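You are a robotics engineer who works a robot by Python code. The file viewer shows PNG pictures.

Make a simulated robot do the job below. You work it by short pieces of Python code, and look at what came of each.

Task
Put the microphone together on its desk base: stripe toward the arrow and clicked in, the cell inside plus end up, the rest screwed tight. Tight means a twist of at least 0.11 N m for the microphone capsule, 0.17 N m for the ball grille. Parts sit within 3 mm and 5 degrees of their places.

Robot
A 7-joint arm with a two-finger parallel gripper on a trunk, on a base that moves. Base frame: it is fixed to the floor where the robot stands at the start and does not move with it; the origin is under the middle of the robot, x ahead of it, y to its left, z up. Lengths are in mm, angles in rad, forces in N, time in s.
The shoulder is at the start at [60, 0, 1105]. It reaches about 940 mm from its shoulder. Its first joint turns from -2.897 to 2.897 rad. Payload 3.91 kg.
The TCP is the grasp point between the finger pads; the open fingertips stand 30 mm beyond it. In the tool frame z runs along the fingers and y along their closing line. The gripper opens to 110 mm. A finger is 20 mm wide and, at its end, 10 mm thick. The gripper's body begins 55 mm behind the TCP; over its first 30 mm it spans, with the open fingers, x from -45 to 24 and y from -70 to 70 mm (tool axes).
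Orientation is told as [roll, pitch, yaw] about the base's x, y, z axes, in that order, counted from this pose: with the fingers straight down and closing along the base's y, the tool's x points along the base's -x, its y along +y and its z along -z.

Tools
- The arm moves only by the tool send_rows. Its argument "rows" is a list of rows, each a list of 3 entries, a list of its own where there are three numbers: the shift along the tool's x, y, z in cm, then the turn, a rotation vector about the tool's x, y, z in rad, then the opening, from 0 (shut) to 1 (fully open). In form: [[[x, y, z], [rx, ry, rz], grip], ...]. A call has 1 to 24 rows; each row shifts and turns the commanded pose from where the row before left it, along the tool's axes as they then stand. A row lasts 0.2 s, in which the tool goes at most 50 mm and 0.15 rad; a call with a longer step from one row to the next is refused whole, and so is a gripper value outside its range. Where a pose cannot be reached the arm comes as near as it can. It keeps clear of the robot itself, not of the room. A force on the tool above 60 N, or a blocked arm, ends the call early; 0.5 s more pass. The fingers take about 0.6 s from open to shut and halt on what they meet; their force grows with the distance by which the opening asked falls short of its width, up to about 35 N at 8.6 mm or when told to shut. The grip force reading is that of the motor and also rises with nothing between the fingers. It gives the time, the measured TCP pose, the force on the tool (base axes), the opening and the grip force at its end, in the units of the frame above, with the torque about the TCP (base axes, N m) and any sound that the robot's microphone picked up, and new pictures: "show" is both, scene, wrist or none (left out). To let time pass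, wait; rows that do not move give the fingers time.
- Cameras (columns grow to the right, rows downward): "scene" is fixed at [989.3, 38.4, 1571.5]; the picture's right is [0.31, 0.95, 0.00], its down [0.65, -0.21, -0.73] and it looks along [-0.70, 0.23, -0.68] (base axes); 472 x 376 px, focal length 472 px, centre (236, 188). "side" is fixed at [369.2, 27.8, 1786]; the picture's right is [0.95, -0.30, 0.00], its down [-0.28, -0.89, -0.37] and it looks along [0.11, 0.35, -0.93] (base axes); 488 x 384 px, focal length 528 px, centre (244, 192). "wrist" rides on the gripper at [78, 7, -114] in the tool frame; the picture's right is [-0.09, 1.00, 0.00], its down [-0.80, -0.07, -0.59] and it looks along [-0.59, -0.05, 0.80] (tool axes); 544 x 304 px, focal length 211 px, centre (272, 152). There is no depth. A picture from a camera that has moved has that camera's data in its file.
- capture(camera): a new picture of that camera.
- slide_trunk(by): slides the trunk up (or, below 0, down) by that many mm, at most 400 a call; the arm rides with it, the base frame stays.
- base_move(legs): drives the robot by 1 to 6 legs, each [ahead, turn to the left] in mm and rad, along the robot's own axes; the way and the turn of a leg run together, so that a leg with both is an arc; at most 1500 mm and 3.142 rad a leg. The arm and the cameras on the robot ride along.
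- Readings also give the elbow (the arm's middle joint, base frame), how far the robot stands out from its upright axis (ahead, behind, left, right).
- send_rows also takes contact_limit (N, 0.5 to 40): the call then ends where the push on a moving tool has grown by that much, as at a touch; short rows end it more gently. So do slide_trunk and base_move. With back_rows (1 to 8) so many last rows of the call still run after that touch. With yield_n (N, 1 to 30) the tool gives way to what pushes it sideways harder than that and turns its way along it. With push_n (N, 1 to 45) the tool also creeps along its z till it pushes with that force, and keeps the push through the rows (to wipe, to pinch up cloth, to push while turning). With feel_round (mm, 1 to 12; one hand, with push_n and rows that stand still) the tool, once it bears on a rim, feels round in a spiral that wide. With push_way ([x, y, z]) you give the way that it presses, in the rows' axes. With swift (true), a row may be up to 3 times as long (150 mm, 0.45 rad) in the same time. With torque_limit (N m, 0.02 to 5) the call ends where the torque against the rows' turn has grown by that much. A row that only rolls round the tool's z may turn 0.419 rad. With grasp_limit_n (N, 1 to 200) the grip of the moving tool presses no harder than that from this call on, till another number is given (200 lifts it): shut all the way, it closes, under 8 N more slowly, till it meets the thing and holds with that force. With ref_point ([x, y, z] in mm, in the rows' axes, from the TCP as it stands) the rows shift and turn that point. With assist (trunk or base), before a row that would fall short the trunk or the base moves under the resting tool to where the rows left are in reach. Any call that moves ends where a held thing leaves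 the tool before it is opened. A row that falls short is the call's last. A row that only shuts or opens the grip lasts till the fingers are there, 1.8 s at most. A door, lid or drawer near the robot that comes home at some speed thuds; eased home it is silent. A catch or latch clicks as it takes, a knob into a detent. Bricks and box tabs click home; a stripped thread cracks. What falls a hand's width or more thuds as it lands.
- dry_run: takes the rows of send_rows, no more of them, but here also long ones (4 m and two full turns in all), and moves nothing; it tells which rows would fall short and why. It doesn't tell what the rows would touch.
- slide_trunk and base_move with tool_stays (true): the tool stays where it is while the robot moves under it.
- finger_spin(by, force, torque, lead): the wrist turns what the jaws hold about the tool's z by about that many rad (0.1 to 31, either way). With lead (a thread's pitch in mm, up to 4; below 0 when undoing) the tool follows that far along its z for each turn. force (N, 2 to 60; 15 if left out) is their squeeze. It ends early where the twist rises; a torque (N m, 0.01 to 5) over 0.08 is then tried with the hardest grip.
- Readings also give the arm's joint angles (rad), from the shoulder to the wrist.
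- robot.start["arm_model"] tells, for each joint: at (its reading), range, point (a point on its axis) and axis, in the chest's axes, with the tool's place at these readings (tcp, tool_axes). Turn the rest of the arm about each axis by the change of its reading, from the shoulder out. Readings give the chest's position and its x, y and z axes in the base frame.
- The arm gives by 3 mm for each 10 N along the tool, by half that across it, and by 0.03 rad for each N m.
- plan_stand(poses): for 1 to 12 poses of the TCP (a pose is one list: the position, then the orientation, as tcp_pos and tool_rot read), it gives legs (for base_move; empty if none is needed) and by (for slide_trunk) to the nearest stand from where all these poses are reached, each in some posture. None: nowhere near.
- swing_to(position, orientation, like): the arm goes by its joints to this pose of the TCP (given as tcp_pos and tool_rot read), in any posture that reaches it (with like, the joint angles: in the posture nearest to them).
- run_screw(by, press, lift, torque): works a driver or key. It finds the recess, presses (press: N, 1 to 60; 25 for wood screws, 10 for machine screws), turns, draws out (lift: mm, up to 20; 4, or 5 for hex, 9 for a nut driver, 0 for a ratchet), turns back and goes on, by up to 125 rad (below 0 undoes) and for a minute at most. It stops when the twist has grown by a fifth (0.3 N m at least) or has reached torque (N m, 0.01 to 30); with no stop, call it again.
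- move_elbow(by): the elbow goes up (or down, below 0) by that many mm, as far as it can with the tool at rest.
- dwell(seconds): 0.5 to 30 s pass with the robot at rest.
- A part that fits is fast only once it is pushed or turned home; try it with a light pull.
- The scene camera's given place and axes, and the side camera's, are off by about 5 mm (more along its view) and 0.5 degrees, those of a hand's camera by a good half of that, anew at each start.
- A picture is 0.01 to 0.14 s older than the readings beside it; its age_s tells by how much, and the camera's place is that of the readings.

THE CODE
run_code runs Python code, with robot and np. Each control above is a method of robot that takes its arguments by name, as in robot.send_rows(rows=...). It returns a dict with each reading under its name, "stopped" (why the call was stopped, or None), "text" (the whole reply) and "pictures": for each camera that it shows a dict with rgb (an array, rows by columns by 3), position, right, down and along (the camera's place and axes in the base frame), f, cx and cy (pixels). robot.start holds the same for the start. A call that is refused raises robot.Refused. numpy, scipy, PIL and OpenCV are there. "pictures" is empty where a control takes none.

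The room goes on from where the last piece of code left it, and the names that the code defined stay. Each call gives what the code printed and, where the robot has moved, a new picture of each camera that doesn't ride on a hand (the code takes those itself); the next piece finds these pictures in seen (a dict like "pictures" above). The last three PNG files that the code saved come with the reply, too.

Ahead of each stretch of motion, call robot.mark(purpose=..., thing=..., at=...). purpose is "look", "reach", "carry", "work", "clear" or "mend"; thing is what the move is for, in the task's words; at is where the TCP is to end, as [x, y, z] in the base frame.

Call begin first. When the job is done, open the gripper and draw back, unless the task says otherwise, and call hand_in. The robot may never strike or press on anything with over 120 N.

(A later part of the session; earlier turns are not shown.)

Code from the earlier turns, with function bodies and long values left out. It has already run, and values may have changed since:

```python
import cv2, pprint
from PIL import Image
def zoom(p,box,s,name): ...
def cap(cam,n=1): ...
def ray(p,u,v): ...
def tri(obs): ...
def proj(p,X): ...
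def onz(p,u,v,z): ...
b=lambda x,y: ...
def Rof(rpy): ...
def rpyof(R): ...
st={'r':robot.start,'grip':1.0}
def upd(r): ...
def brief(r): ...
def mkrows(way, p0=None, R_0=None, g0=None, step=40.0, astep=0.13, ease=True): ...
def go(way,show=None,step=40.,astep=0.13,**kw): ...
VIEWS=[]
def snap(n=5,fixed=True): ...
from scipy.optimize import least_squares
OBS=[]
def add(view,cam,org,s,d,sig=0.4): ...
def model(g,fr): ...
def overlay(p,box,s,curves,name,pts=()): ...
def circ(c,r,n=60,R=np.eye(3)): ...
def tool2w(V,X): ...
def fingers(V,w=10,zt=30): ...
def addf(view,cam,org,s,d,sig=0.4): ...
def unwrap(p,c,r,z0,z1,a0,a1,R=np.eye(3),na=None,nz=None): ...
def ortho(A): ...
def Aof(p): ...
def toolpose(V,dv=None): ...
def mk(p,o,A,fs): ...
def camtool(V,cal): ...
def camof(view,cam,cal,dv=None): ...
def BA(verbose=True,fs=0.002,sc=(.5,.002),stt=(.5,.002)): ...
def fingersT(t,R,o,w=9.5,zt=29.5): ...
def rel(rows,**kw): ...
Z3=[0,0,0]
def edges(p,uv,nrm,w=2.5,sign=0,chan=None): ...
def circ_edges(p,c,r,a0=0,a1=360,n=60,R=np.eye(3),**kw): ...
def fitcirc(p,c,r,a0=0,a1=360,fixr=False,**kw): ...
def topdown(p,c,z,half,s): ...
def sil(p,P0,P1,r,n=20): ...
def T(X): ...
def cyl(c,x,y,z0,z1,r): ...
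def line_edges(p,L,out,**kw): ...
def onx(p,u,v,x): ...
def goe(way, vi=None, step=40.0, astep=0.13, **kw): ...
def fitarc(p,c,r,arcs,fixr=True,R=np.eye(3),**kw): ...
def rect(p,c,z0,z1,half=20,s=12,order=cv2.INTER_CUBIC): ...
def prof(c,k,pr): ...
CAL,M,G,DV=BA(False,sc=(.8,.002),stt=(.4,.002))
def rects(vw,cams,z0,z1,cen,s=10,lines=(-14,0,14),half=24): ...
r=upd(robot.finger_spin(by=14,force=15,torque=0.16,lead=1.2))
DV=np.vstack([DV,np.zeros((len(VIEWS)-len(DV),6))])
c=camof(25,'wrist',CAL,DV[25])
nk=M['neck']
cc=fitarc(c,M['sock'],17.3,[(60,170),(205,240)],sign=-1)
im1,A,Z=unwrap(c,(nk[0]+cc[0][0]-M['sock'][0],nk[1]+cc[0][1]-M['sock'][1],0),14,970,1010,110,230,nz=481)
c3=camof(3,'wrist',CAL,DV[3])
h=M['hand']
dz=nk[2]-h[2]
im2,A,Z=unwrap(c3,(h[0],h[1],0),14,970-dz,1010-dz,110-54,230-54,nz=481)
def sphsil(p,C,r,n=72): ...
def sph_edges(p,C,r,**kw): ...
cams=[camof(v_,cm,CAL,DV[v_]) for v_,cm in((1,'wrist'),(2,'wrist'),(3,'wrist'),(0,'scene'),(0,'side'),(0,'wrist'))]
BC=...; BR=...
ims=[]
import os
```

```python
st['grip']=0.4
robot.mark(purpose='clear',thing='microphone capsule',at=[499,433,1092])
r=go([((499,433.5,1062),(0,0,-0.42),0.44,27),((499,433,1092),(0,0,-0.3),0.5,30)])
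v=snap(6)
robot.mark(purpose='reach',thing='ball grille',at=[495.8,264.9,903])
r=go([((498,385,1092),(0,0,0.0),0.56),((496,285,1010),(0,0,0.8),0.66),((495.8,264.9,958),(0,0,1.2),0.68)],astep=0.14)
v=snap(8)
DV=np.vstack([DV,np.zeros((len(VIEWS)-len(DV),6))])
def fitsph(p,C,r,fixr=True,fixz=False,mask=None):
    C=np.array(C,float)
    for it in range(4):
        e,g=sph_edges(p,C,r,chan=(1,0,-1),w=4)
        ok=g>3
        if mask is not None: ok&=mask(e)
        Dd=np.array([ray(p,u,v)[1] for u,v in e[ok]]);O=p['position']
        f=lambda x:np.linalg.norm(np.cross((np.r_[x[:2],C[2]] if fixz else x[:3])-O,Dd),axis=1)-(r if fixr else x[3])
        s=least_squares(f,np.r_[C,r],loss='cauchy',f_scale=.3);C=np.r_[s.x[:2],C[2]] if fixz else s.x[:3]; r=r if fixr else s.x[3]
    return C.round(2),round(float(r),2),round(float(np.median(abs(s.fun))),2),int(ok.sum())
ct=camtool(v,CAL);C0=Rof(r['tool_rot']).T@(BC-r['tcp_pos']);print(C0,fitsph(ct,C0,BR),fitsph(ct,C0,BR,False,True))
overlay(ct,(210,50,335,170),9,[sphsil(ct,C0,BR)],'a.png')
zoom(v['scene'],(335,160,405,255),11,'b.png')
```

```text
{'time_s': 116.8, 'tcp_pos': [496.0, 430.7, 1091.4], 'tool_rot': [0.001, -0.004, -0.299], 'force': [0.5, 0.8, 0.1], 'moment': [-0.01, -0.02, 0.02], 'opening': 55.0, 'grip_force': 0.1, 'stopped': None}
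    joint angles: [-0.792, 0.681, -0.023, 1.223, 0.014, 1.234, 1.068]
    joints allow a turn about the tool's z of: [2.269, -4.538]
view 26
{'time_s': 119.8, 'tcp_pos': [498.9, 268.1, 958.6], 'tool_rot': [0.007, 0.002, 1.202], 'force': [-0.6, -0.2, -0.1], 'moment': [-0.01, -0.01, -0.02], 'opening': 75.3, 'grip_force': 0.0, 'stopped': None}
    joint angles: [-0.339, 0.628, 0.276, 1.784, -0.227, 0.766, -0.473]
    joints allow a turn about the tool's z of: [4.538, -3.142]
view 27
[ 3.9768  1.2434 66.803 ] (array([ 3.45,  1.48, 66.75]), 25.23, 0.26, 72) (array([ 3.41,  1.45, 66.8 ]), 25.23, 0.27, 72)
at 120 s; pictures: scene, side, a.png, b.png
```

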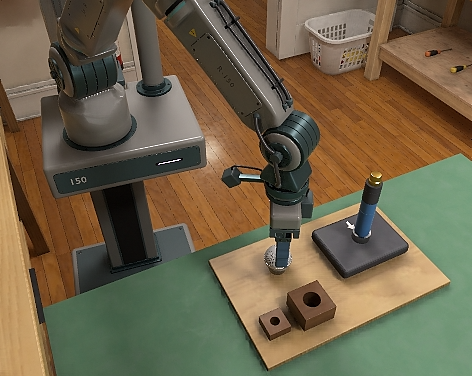

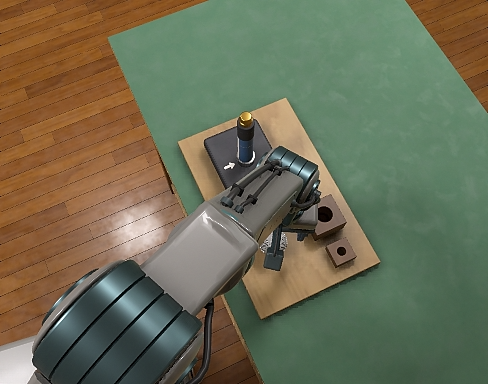

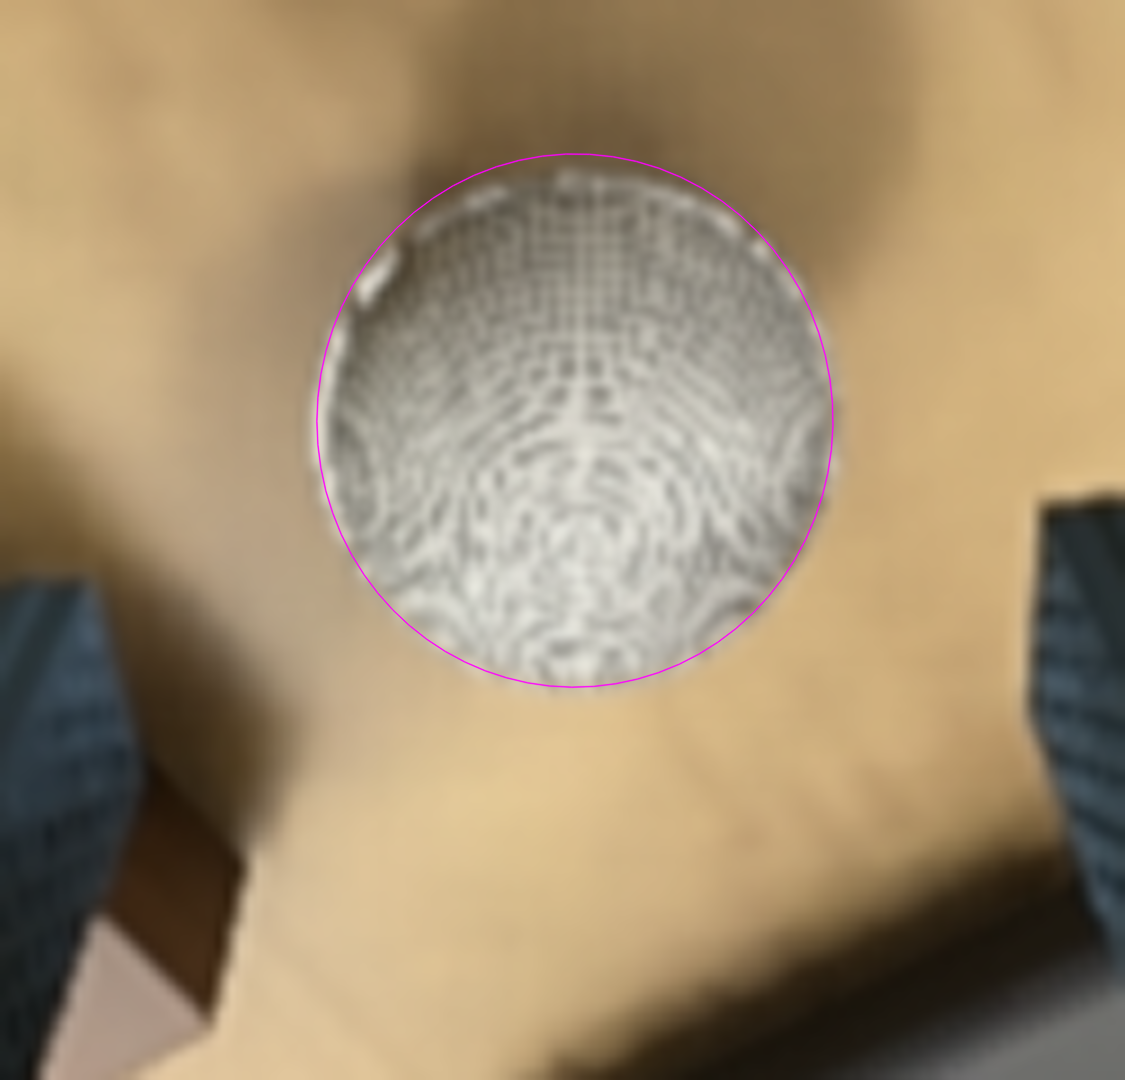

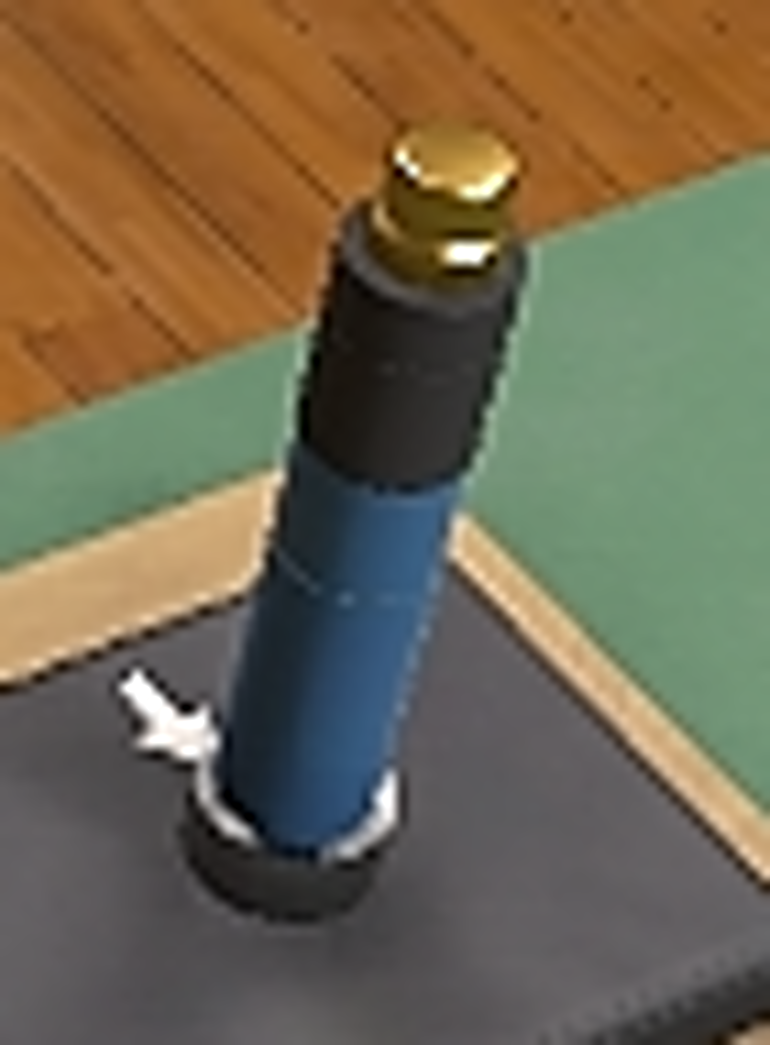

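```python
Bw=np.array(r['tcp_pos'])+Rof(r['tool_rot'])@np.array([3.4,1.47,66.8]);print(Bw)
r=go([((Bw[0],Bw[1],935),(0,0,1.35),0.64,24),((Bw[0],Bw[1],913),(0,0,1.45),0.6,12)])
v=snap(8)
DV=np.vstack([DV,np.zeros((len(VIEWS)-len(DV),6))])
ct=camtool(v,CAL);C0=Rof(r['tool_rot']).T@(BC-r['tcp_pos']);f1=fitsph(ct,C0,BR);print(C0,f1,fitsph(ct,C0,BR,False,True))
overlay(ct,(205,65,340,190),8,[sphsil(ct,f1[0],BR)],'a.png')
```

```text
[495.8189 265.5025 891.8189]
{'time_s': 121.0, 'tcp_pos': [496.4, 264.0, 912.3], 'tool_rot': [-0.001, 0.001, 1.449], 'force': [1.3, 0.1, 0.5], 'moment': [-0.03, 0.04, 0.01], 'opening': 66.0, 'grip_force': 0.1, 'stopped': None}
    joint angles: [-0.318, 0.707, 0.304, 1.817, -0.321, 0.667, -0.642]
    joints allow a turn about the tool's z of: [4.712, -2.967]
view 28
[-0.8266  0.7012 20.4831] (array([-1.63, -0.99, 21.98]), 25.23, 0.25, 68) (array([-0.82, -0.9 , 20.48]), 24.91, 0.23, 68)
at 121 s; pictures: scene, side, a.png
```

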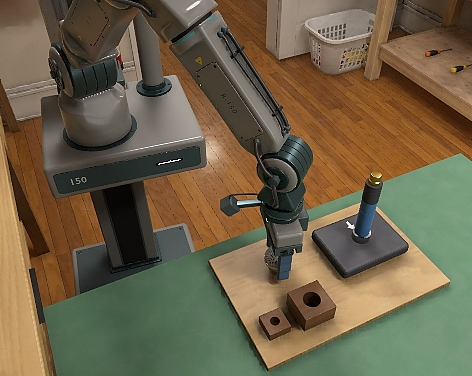

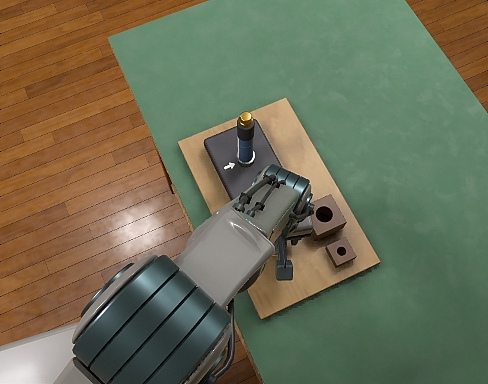

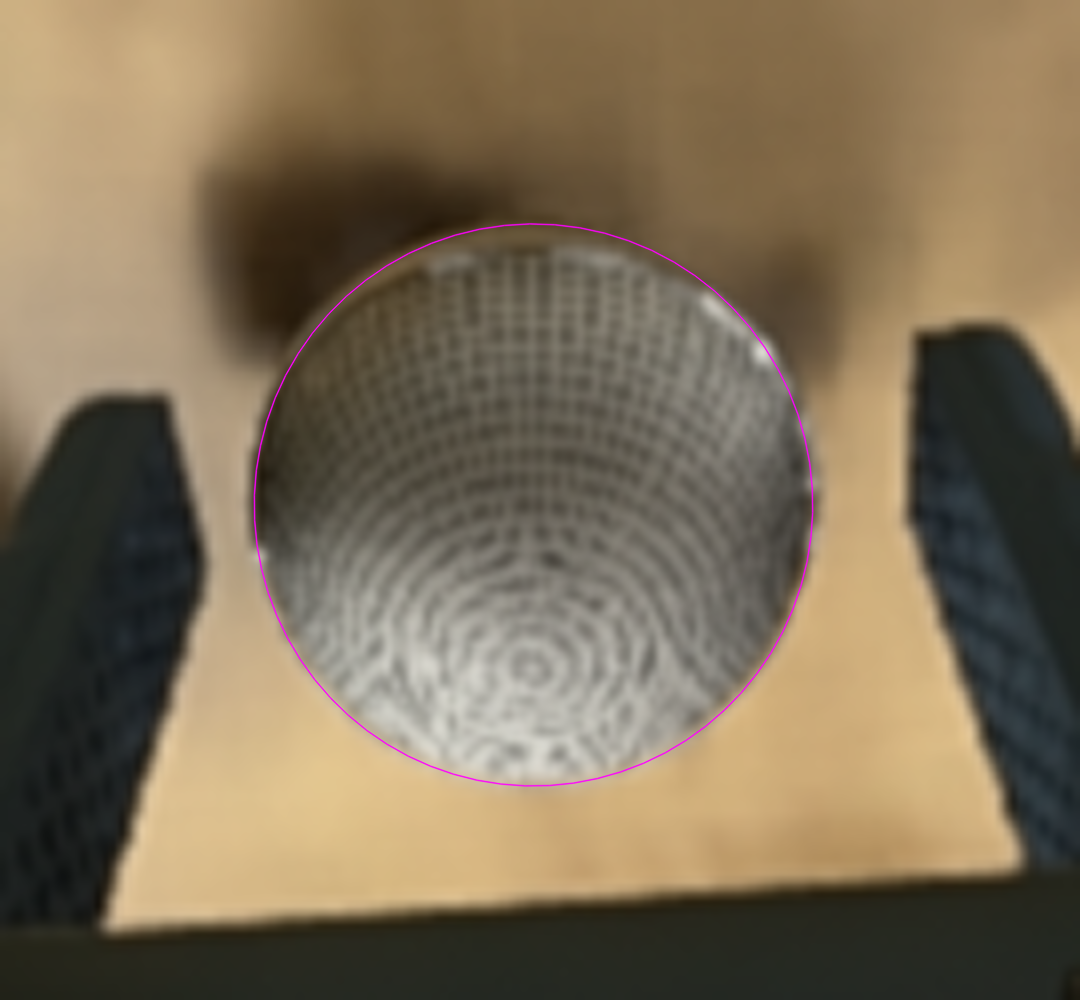

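```python
# pole and band centre from two views, in world
for vw,org,s_,pole in((28,(205,65),8,(530,668)),(27,(210,50),9,(583,541))):
    ct=camtool(VIEWS[vw],CAL);zt=VIEWS[vw]['tcp'][2]
    for zp in(916,917,918): print(vw,zp,onz(ct,org[0]+pole[0]/s_,org[1]+pole[1]/s_,zt-zp).round(2))
ct=camtool(VIEWS[28],CAL)
for z in(20.5,22,23.5):
    print(z,fitarc(ct,(-1,-0.9,z),25.3,[(-90,90)],fixr=False,w=3))
print(fitsph(ct,(-1,-.9,20.5),25,False,True,mask=lambda e:e[:,1]>135))
# pole from view 3 (other side)
c3=camof(3,'wrist',CAL,DV[3]);zoom(VIEWS[3]['wrist'],(115,0,200,75),14,'a.png')
```

```text
28 916 [-1.16 -1.12 -3.7 ]
28 917 [-0.45 -1.05 -4.7 ]
28 918 [ 0.25 -0.98 -5.7 ]
27 916 [ 3.31  1.84 42.6 ]
27 917 [ 3.77  1.87 41.6 ]
27 918 [ 4.24  1.9  40.6 ]
20.5 (array([ 0.37, -1.26, 20.5 ]), 25.0, 0.51)
22 (array([-0.45, -1.34, 22.  ]), 25.27, 0.51)
23.5 (array([-1.29, -1.45, 23.5 ]), 25.55, 0.52)
(array([-1.18, -0.95, 20.5 ]), 24.67, 0.07, 32)
at 121 s; pictures: a.png
```

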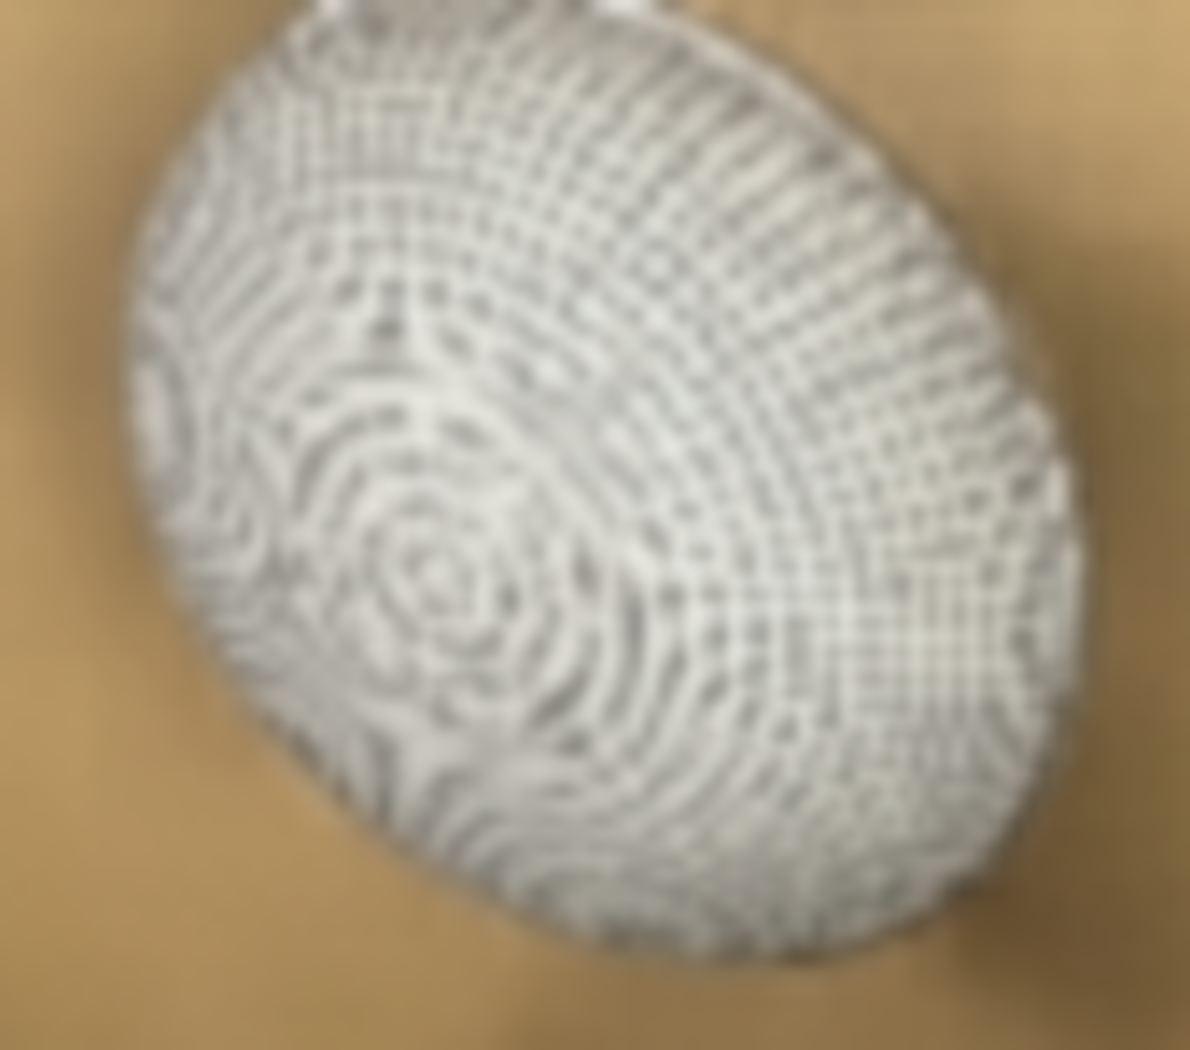

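```python
Xp=tri([(camof(3,'wrist',CAL,DV[3]),115+438/14,575/14),(camof(27,'wrist',CAL),210+583/9,50+541/9),(camof(28,'wrist',CAL),205+530/8,65+668/8)]);print(Xp)
pp=onz(camtool(VIEWS[28],CAL),205+530/8,65+668/8,912.3-Xp[0][2]);print(pp)
dx=float(np.clip((pp[0]-0.8)/2,-1.4,0))
r=rel([[[dx/10,-0.1,0.5],Z3,0.56],[[0,0,0.4],Z3,0.53],[Z3,Z3,0.53],[Z3,Z3,0.0],[Z3,Z3,0.0],[Z3,Z3,0.0]])
v=snap(8)
DV=np.vstack([DV,np.zeros((len(VIEWS)-len(DV),6))])
ct=camtool(v,CAL)
overlay(ct,(205,70,340,195),8,[circ((0,0,r['tcp_pos'][2]-891),25.3),circ((0,0,r['tcp_pos'][2]-Xp[0][2]),2)],'a.png')
```

```text
(array([496.2, 265. , 917.1]), [0.2, 0.2, 0.2])
[-0.3807 -1.04   -4.8   ]
{'time_s': 122.6, 'tcp_pos': [498.1, 263.0, 902.7], 'tool_rot': [-0.001, 0.001, 1.447], 'force': [-0.1, 0.6, 0.8], 'moment': [0.0, 0.01, 0.0], 'opening': 48.4, 'grip_force': 35.4, 'stopped': None}
    mean force: [0.05, 0.32, 0.14]
    joint angles: [-0.321, 0.728, 0.297, 1.81, -0.328, 0.653, -0.639]
    joints allow a turn about the tool's z of: [4.712, -2.967]
view 29
at 123 s; pictures: scene, side, a.png
```

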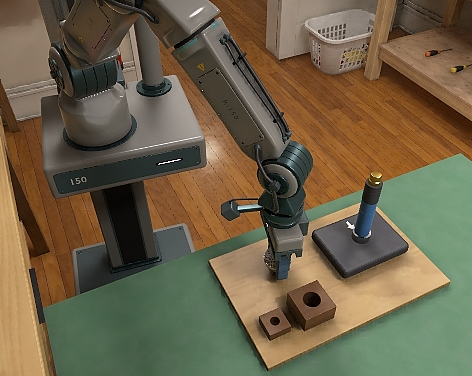

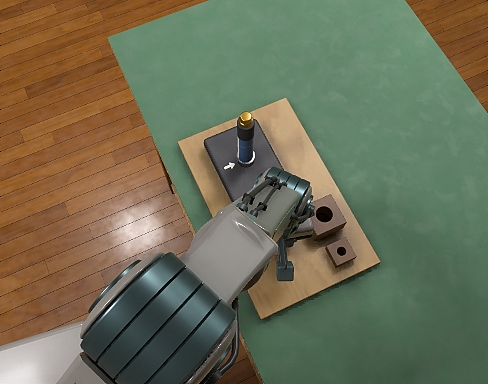

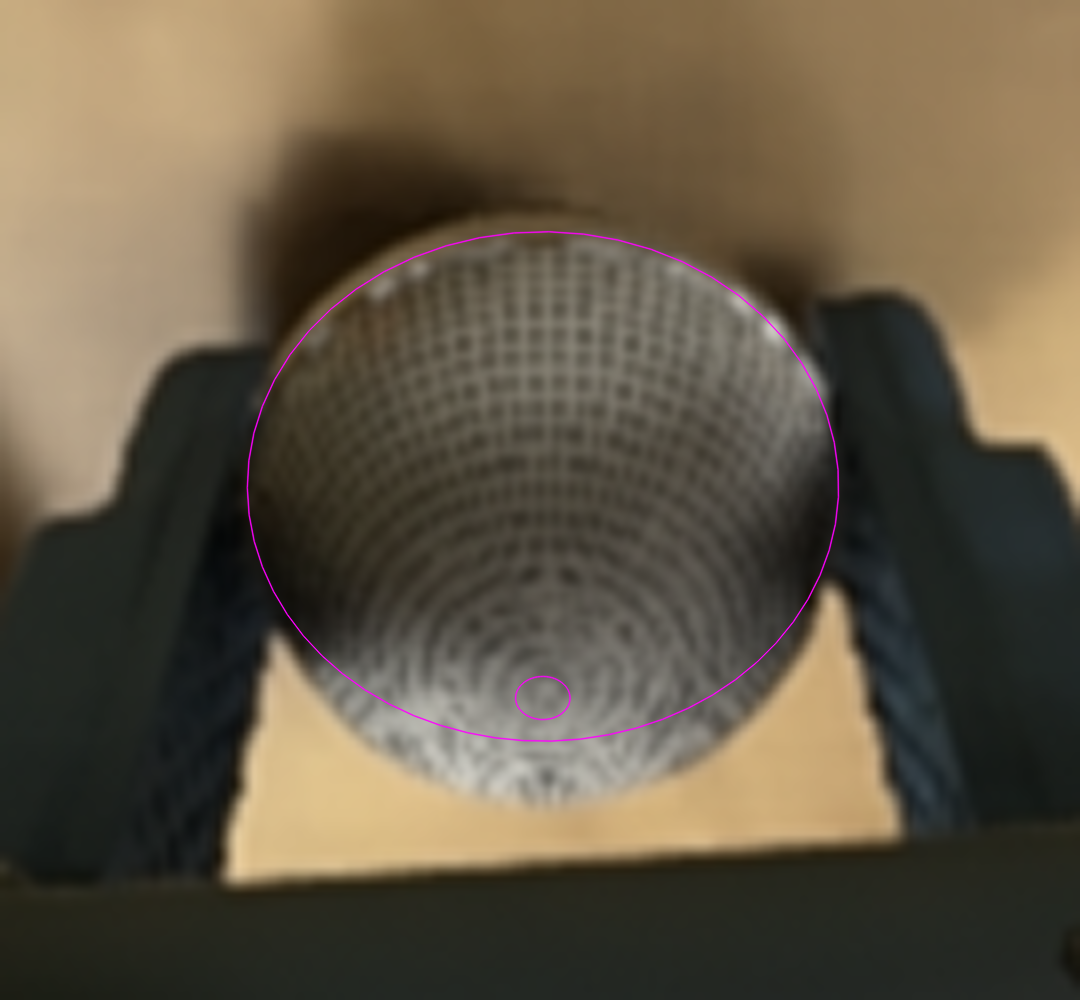

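```python
robot.mark(purpose='carry',thing='ball grille',at=[498.5,432.3,1077])
p=st['r']['tcp_pos']
way=[((p[0],p[1],922),(0,0,1.5),0,20),((497,325,1060),(0,0,2.3),0),((498,385,1107),(0,0,2.85),0),((498.5,426,1108),(0,0,3.22),0,25),((498.5,432.3,1101),(0,0,3.28),0,10)]
print(robot.dry_run(rows=mkrows(way,astep=0.14))['text'])
r=go(way,astep=0.14)
v=snap(8)
DV=np.vstack([DV,np.zeros((len(VIEWS)-len(DV),6))])
zoom(v['wrist'],(200,0,345,190),6,'a.png')
Image.fromarray(rects(30,('scene','side','wrist'),985,1125,M['neck'],7,lines=(-16,0,16),half=32)).save('b.png')
```

```text
every row is in reach
{'time_s': 126.1, 'tcp_pos': [493.9, 432.6, 1102.4], 'tool_rot': [0.0, 0.002, -3.004], 'force': [-0.7, 0.0, -0.6], 'moment': [0.0, -0.05, -0.01], 'opening': 48.4, 'grip_force': 34.7, 'stopped': None}
    joint angles: [-0.361, 0.799, 0.796, 1.203, -0.555, 1.349, -2.166]
    joints allow a turn about the tool's z of: [5.76, -1.047]
view 30
scene [0.6288 0.7776 0.    ]
side [ 0.9511 -0.3089  0.    ]
wrist [-0.0645  0.9979  0.    ]
at 126 s; pictures: scene, side, a.png, b.png
```

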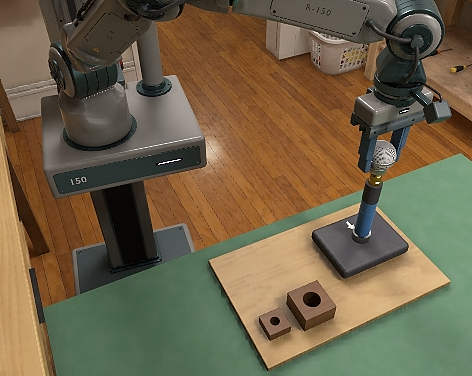

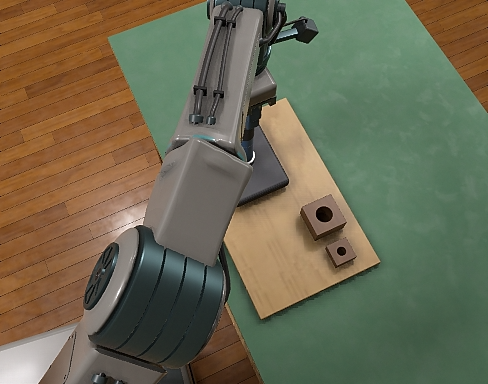

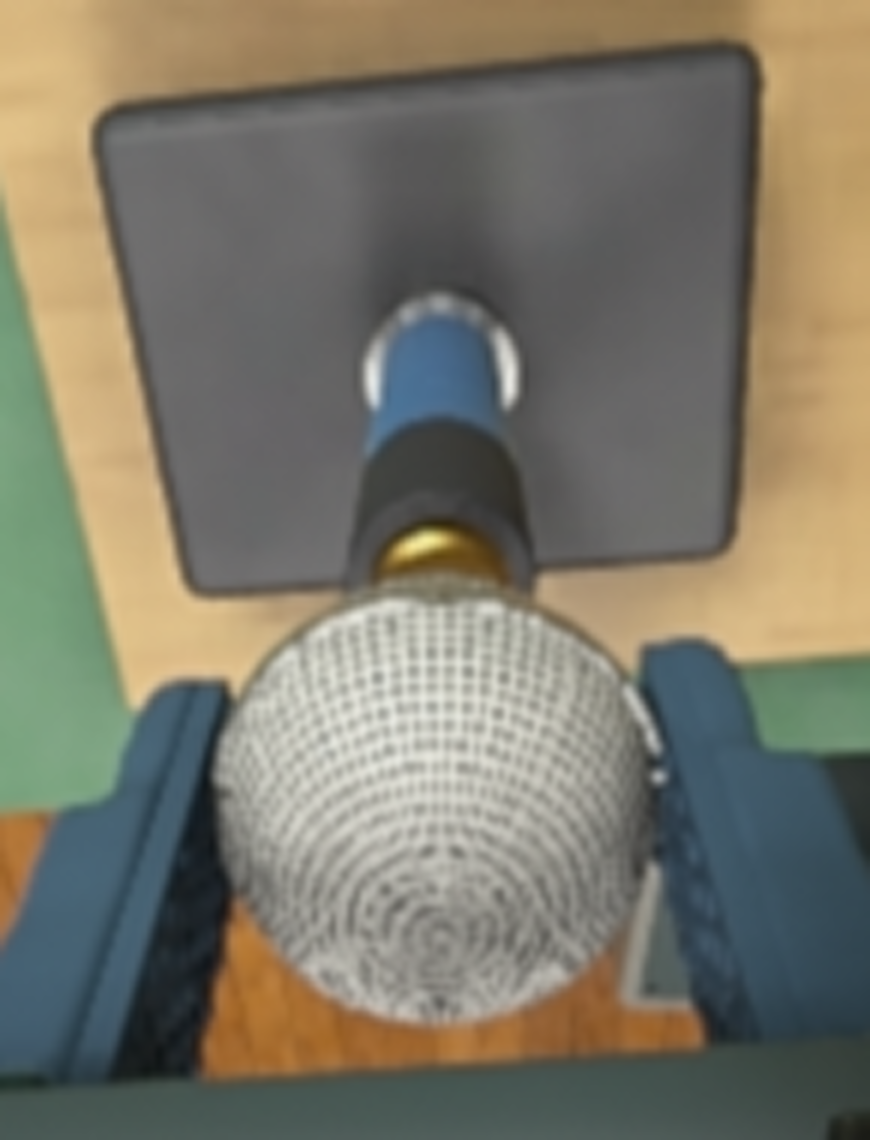

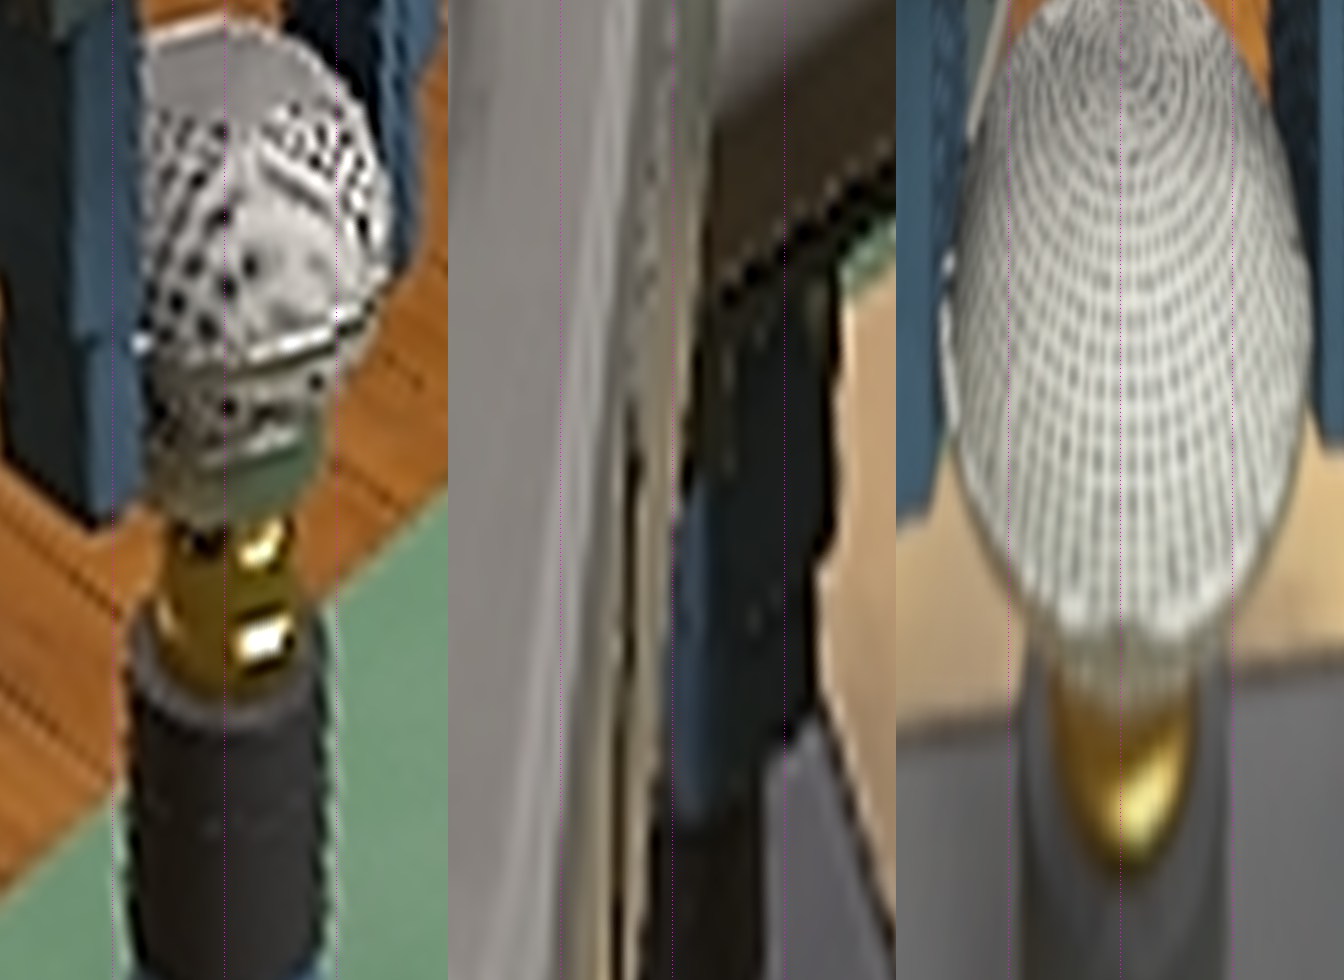

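```python
c=camof(30,'wrist',CAL)
cc=fitarc(c,M['sock'],17.3,[(-85,-30),(40,100)],sign=-1);print('sock',cc);u,v=proj(c,cc[0]);OBS.append((30,'wrist','sock',u,v,0.35))
print('caps shoulder',fitarc(c,(498.5,432.3,1031.5),14,[(-70,-20),(35,85)],sign=1), 'caps bottom',fitarc(c,(498.5,432.3,994),14.1,[(-55,70)],chan=(0,0,1)))
for cam in('scene','side'):
    c2=camof(27,cam,CAL);k=(498.5,432.3)
    overlay(c2,(355,165,395,215) if cam=='scene' else (228,103,264,148),20,prof(c2,k,[(993.6,1032,14.1),(1032,1040,10.6),(1040,1051,9)]),'t_%s.png'%cam)
Image.fromarray(np.hstack([np.array(Image.open('t_scene.png'))[:900],np.array(Image.open('t_side.png'))])).save('b.png');os.remove('t_scene.png');os.remove('t_side.png')
V=VIEWS[30];R=Rof(V['rot']);t=V['tcp'];print('axis in tool by reading',R.T@(np.array([498.5,432.3,1040])-t))
ct=camtool(V,CAL)
print('by picture: sock',fitarc(ct,R.T@(M['sock']-t),17.3,[(-95,-35),(35,95)],sign=-1),'caps bottom',fitarc(ct,R.T@(np.array([498.5,432.3,994])-t),14.1,[(-60,60)],chan=(0,0,1)))
print('pole',onz(ct,200+441/6,938/6,902.7-917.1))
q=R.T@(np.array([498.5,432.3,1040])-t);zz=t[2]
overlay(ct,(235,40,315,120),13,prof(ct,q,[(zz-993.6,zz-1032,14.1),(zz-1032,zz-1040,10.6)])+[circ((q[0],q[1],zz-908.4),17.3)],'a.png')
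```

```text
sock (array([499.93, 432.51, 908.47]), 17.3, 0.12)
caps shoulder (array([ 504.55,  432.88, 1031.5 ]), 14.0, 0.57) caps bottom (array([499.8 , 432.73, 994.  ]), 14.1, 0.08)
axis in tool by reading [ 4.3906  0.9281 62.4089]
by picture: sock (array([  3.09,   1.27, 193.94]), 17.3, 0.14) caps bottom (array([  3.02,   0.96, 108.41]), 14.1, 0.09)
pole [  0.6611   0.4396 -14.4   ]
at 126 s; pictures: b.png, a.png
```

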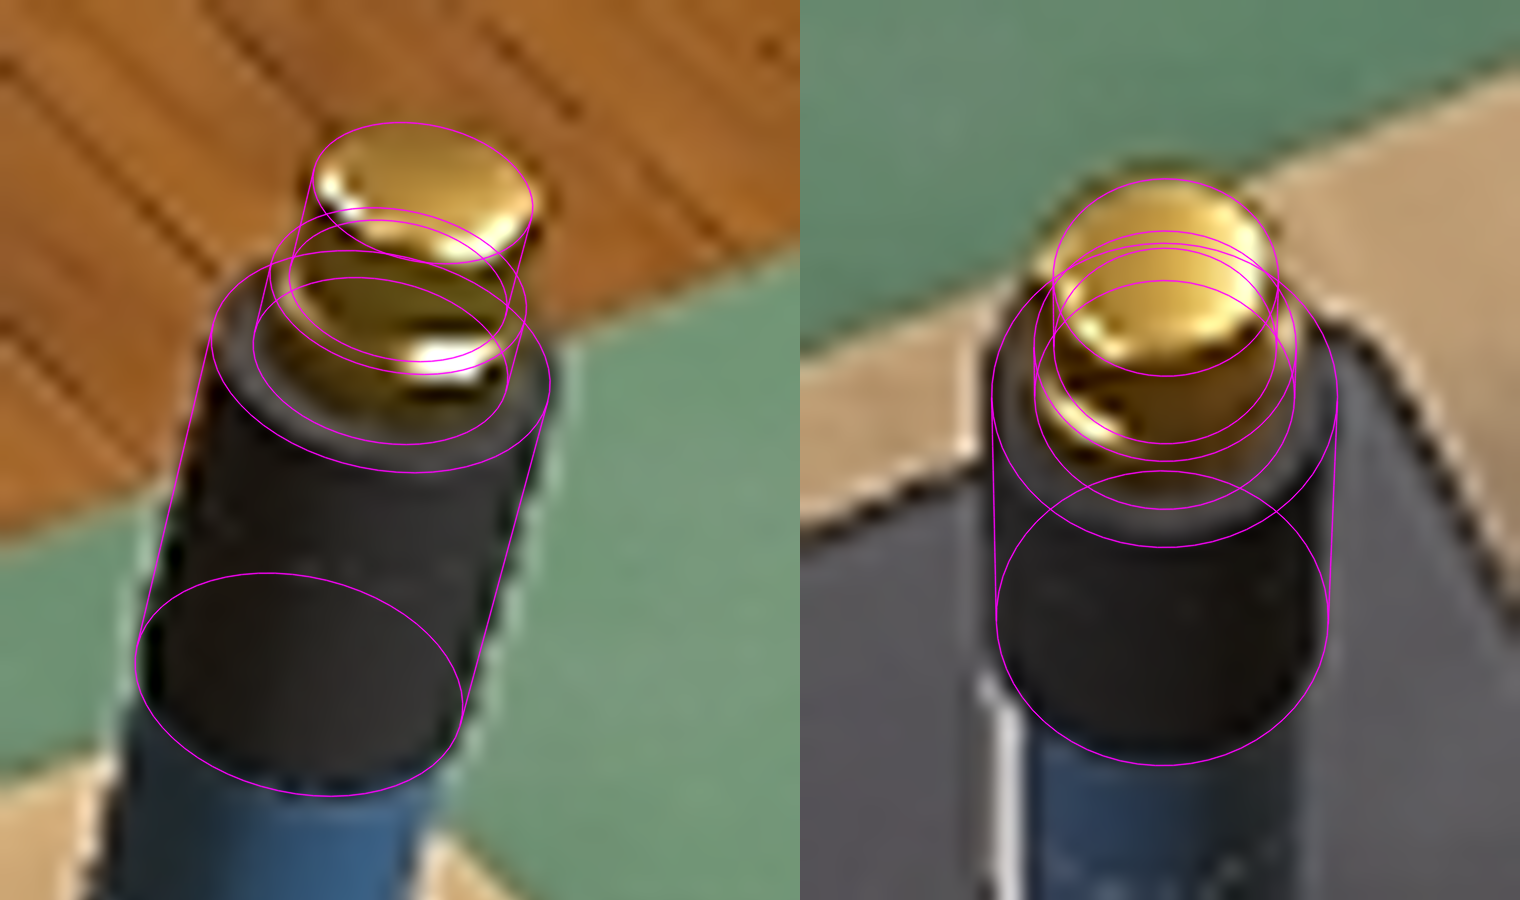

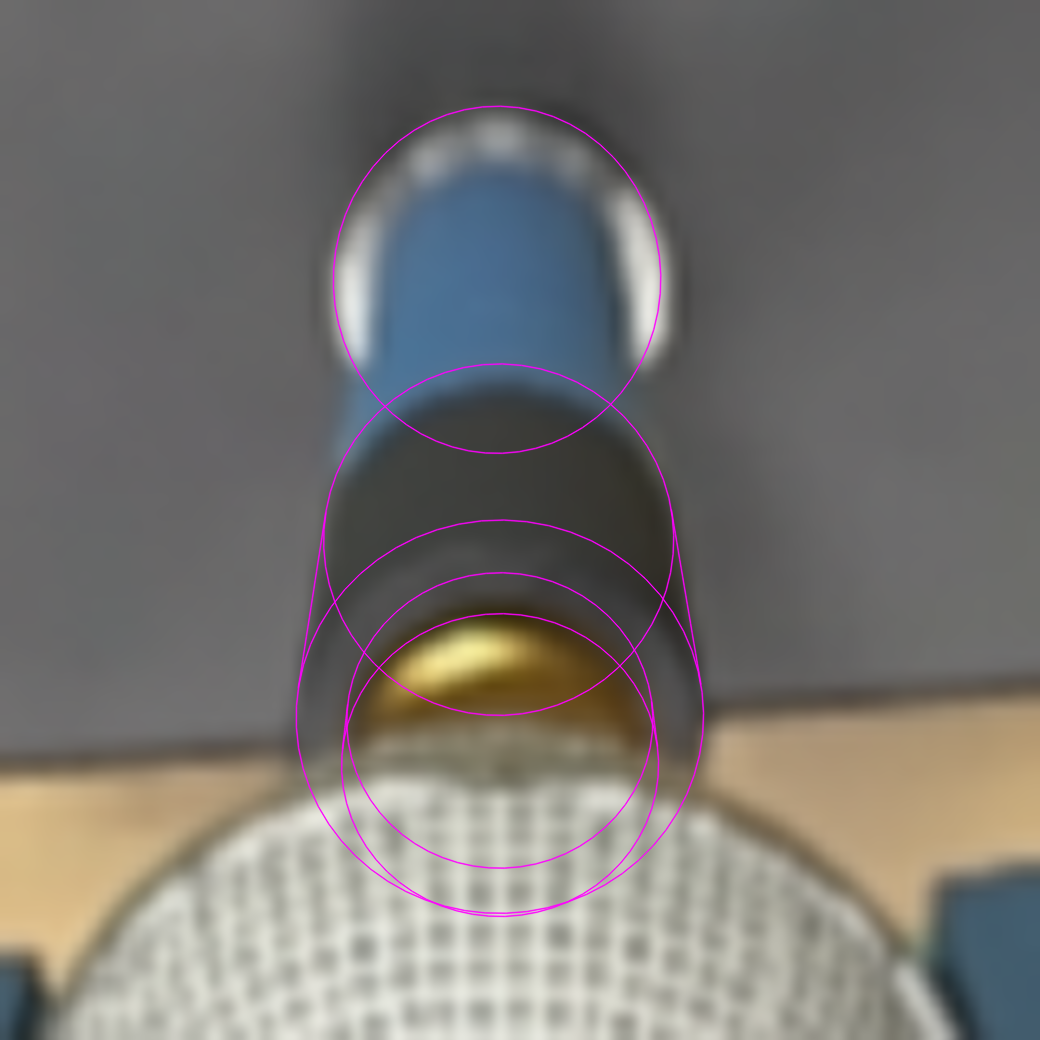

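```python
r=rel([[[0.22,0.03,0.3],Z3,0],[[0.1,0.02,0.3],Z3,0]]+[[[0,0,0.4],Z3,0]]*3,contact_limit=3)
v=snap(8)
DV=np.vstack([DV,np.zeros((len(VIEWS)-len(DV),6))])
Image.fromarray(rects(31,('scene','wrist'),975,1105,M['neck'],8,lines=(-16,0,16),half=32)).save('b.png')
V=v;R=Rof(V['rot']);t=V['tcp'];print('axis in tool by reading',R.T@(np.array([498.4,432.4,1040])-t))
ct=camtool(V,CAL)
print('by picture: sock',fitarc(ct,R.T@(M['sock']-t),17.3,[(-95,-35),(35,95)],sign=-1),'caps bottom',fitarc(ct,R.T@(np.array([498.5,432.3,994])-t),14.1,[(-60,60)],chan=(0,0,1)))
```

```text
{'time_s': 127.5, 'tcp_pos': [499.1, 432.5, 1084.9], 'tool_rot': [0.0, 0.001, -2.996], 'force': [0.7, -0.4, 0.3], 'moment': [-0.01, 0.02, -0.01], 'opening': 48.4, 'grip_force': 35.0, 'stopped': None}
    joint angles: [-0.36, 0.82, 0.789, 1.215, -0.567, 1.321, -2.171]
    joints allow a turn about the tool's z of: [5.76, -1.047]
view 31
scene [0.6288 0.7776 0.    ]
wrist [-0.0816  0.9967  0.    ]
axis in tool by reading [-0.752  -0.0026 44.8993]
by picture: sock (array([ -1.18,   0.63, 176.43]), 17.3, 0.15) caps bottom (array([-0.85,  0.41, 90.9 ]), 14.1, 0.08)
at 127 s; pictures: scene, side, b.png
```

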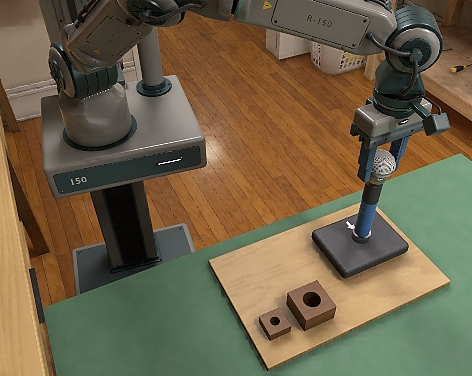

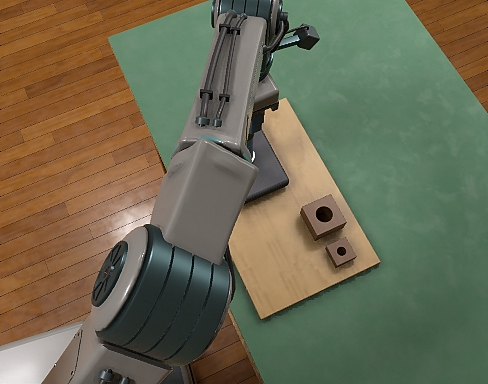

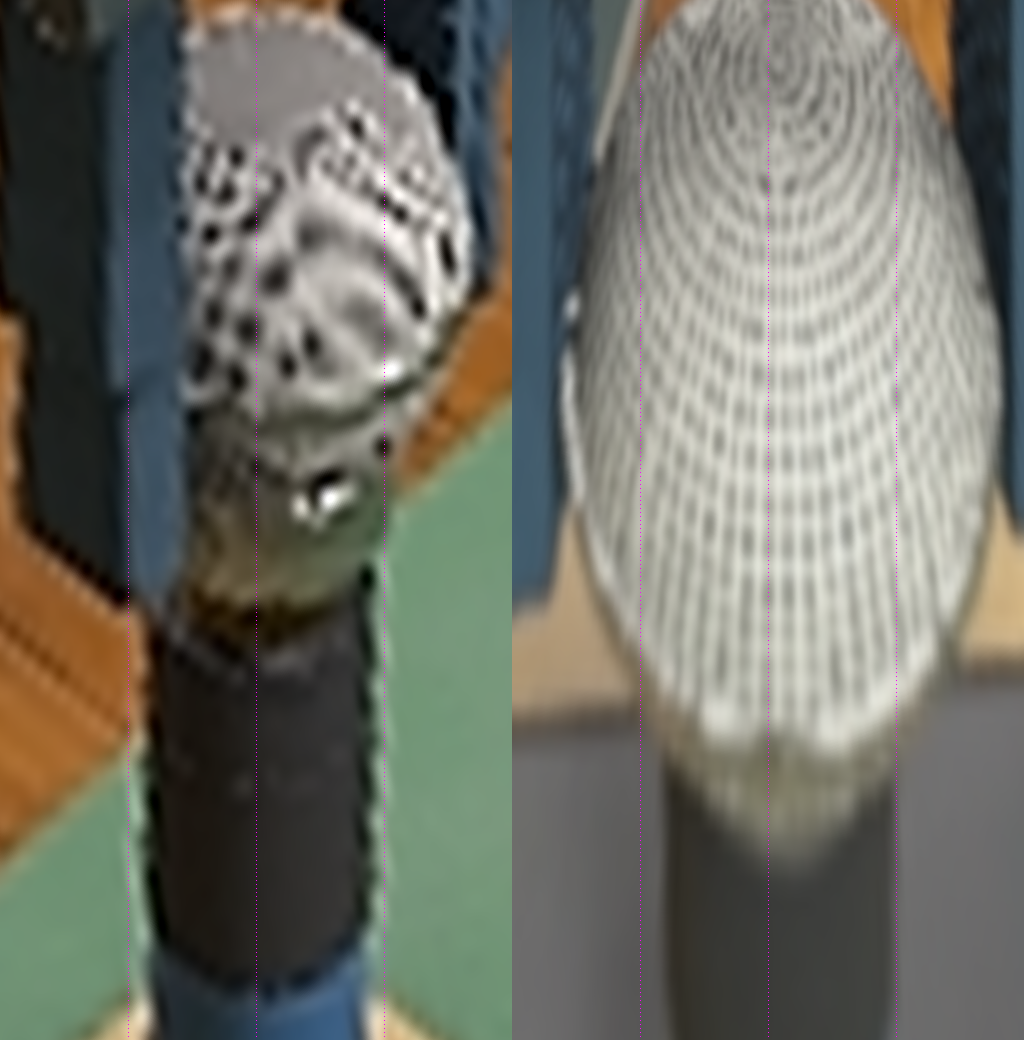

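```python
r=rel([[[-0.12,0,0.15],Z3,0]]+[[[0,0,0.2],Z3,0]]*7,contact_limit=4)
v=snap(8)
DV=np.vstack([DV,np.zeros((len(VIEWS)-len(DV),6))])
Image.fromarray(rects(32,('scene','wrist'),975,1105,M['neck'],8,lines=(-16,0,16),half=32)).save('b.png')
V=v;R=Rof(V['rot']);t=V['tcp'];print('axis in tool by reading',R.T@(np.array([498.4,432.4,1040])-t))
ct=camtool(V,CAL)
print('by picture: sock',fitarc(ct,R.T@(M['sock']-t),17.3,[(-95,-35),(35,95)],sign=-1),'caps bottom',fitarc(ct,R.T@(np.array([498.5,432.3,994])-t),14.1,[(-60,60)],chan=(0,0,1)))
zoom(v['wrist'],(200,30,345,190),6,'a.png')
```

```text
{'time_s': 129.3, 'tcp_pos': [498.4, 432.9, 1077.9], 'tool_rot': [0.0, 0.001, -2.998], 'force': [0.0, -0.3, 0.8], 'moment': [-0.01, -0.05, -0.02], 'opening': 48.4, 'grip_force': 34.7, 'stopped': "stopped in row 7: the force on the tool changed by as much as was asked; the commanded pose now lies on the row's line, as far along as the tool got"}
    joint angles: [-0.36, 0.822, 0.785, 1.232, -0.569, 1.302, -2.164]
    joints allow a turn about the tool's z of: [5.934, -1.047]
    stopped in row 7: the force on the tool changed by as much as was asked; the commanded pose now lies on the row's line, as far along as the tool got
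view 32
scene [0.6288 0.7776 0.    ]
wrist [-0.0793  0.9969  0.    ]
axis in tool by reading [-0.1094  0.4949 37.8999]
by picture: sock (array([  0.55,   0.15, 169.43]), 17.3, 0.1) caps bottom (array([ 0.5 ,  0.27, 83.9 ]), 14.1, 0.09)
at 129 s; pictures: scene, side, b.png, a.png
```

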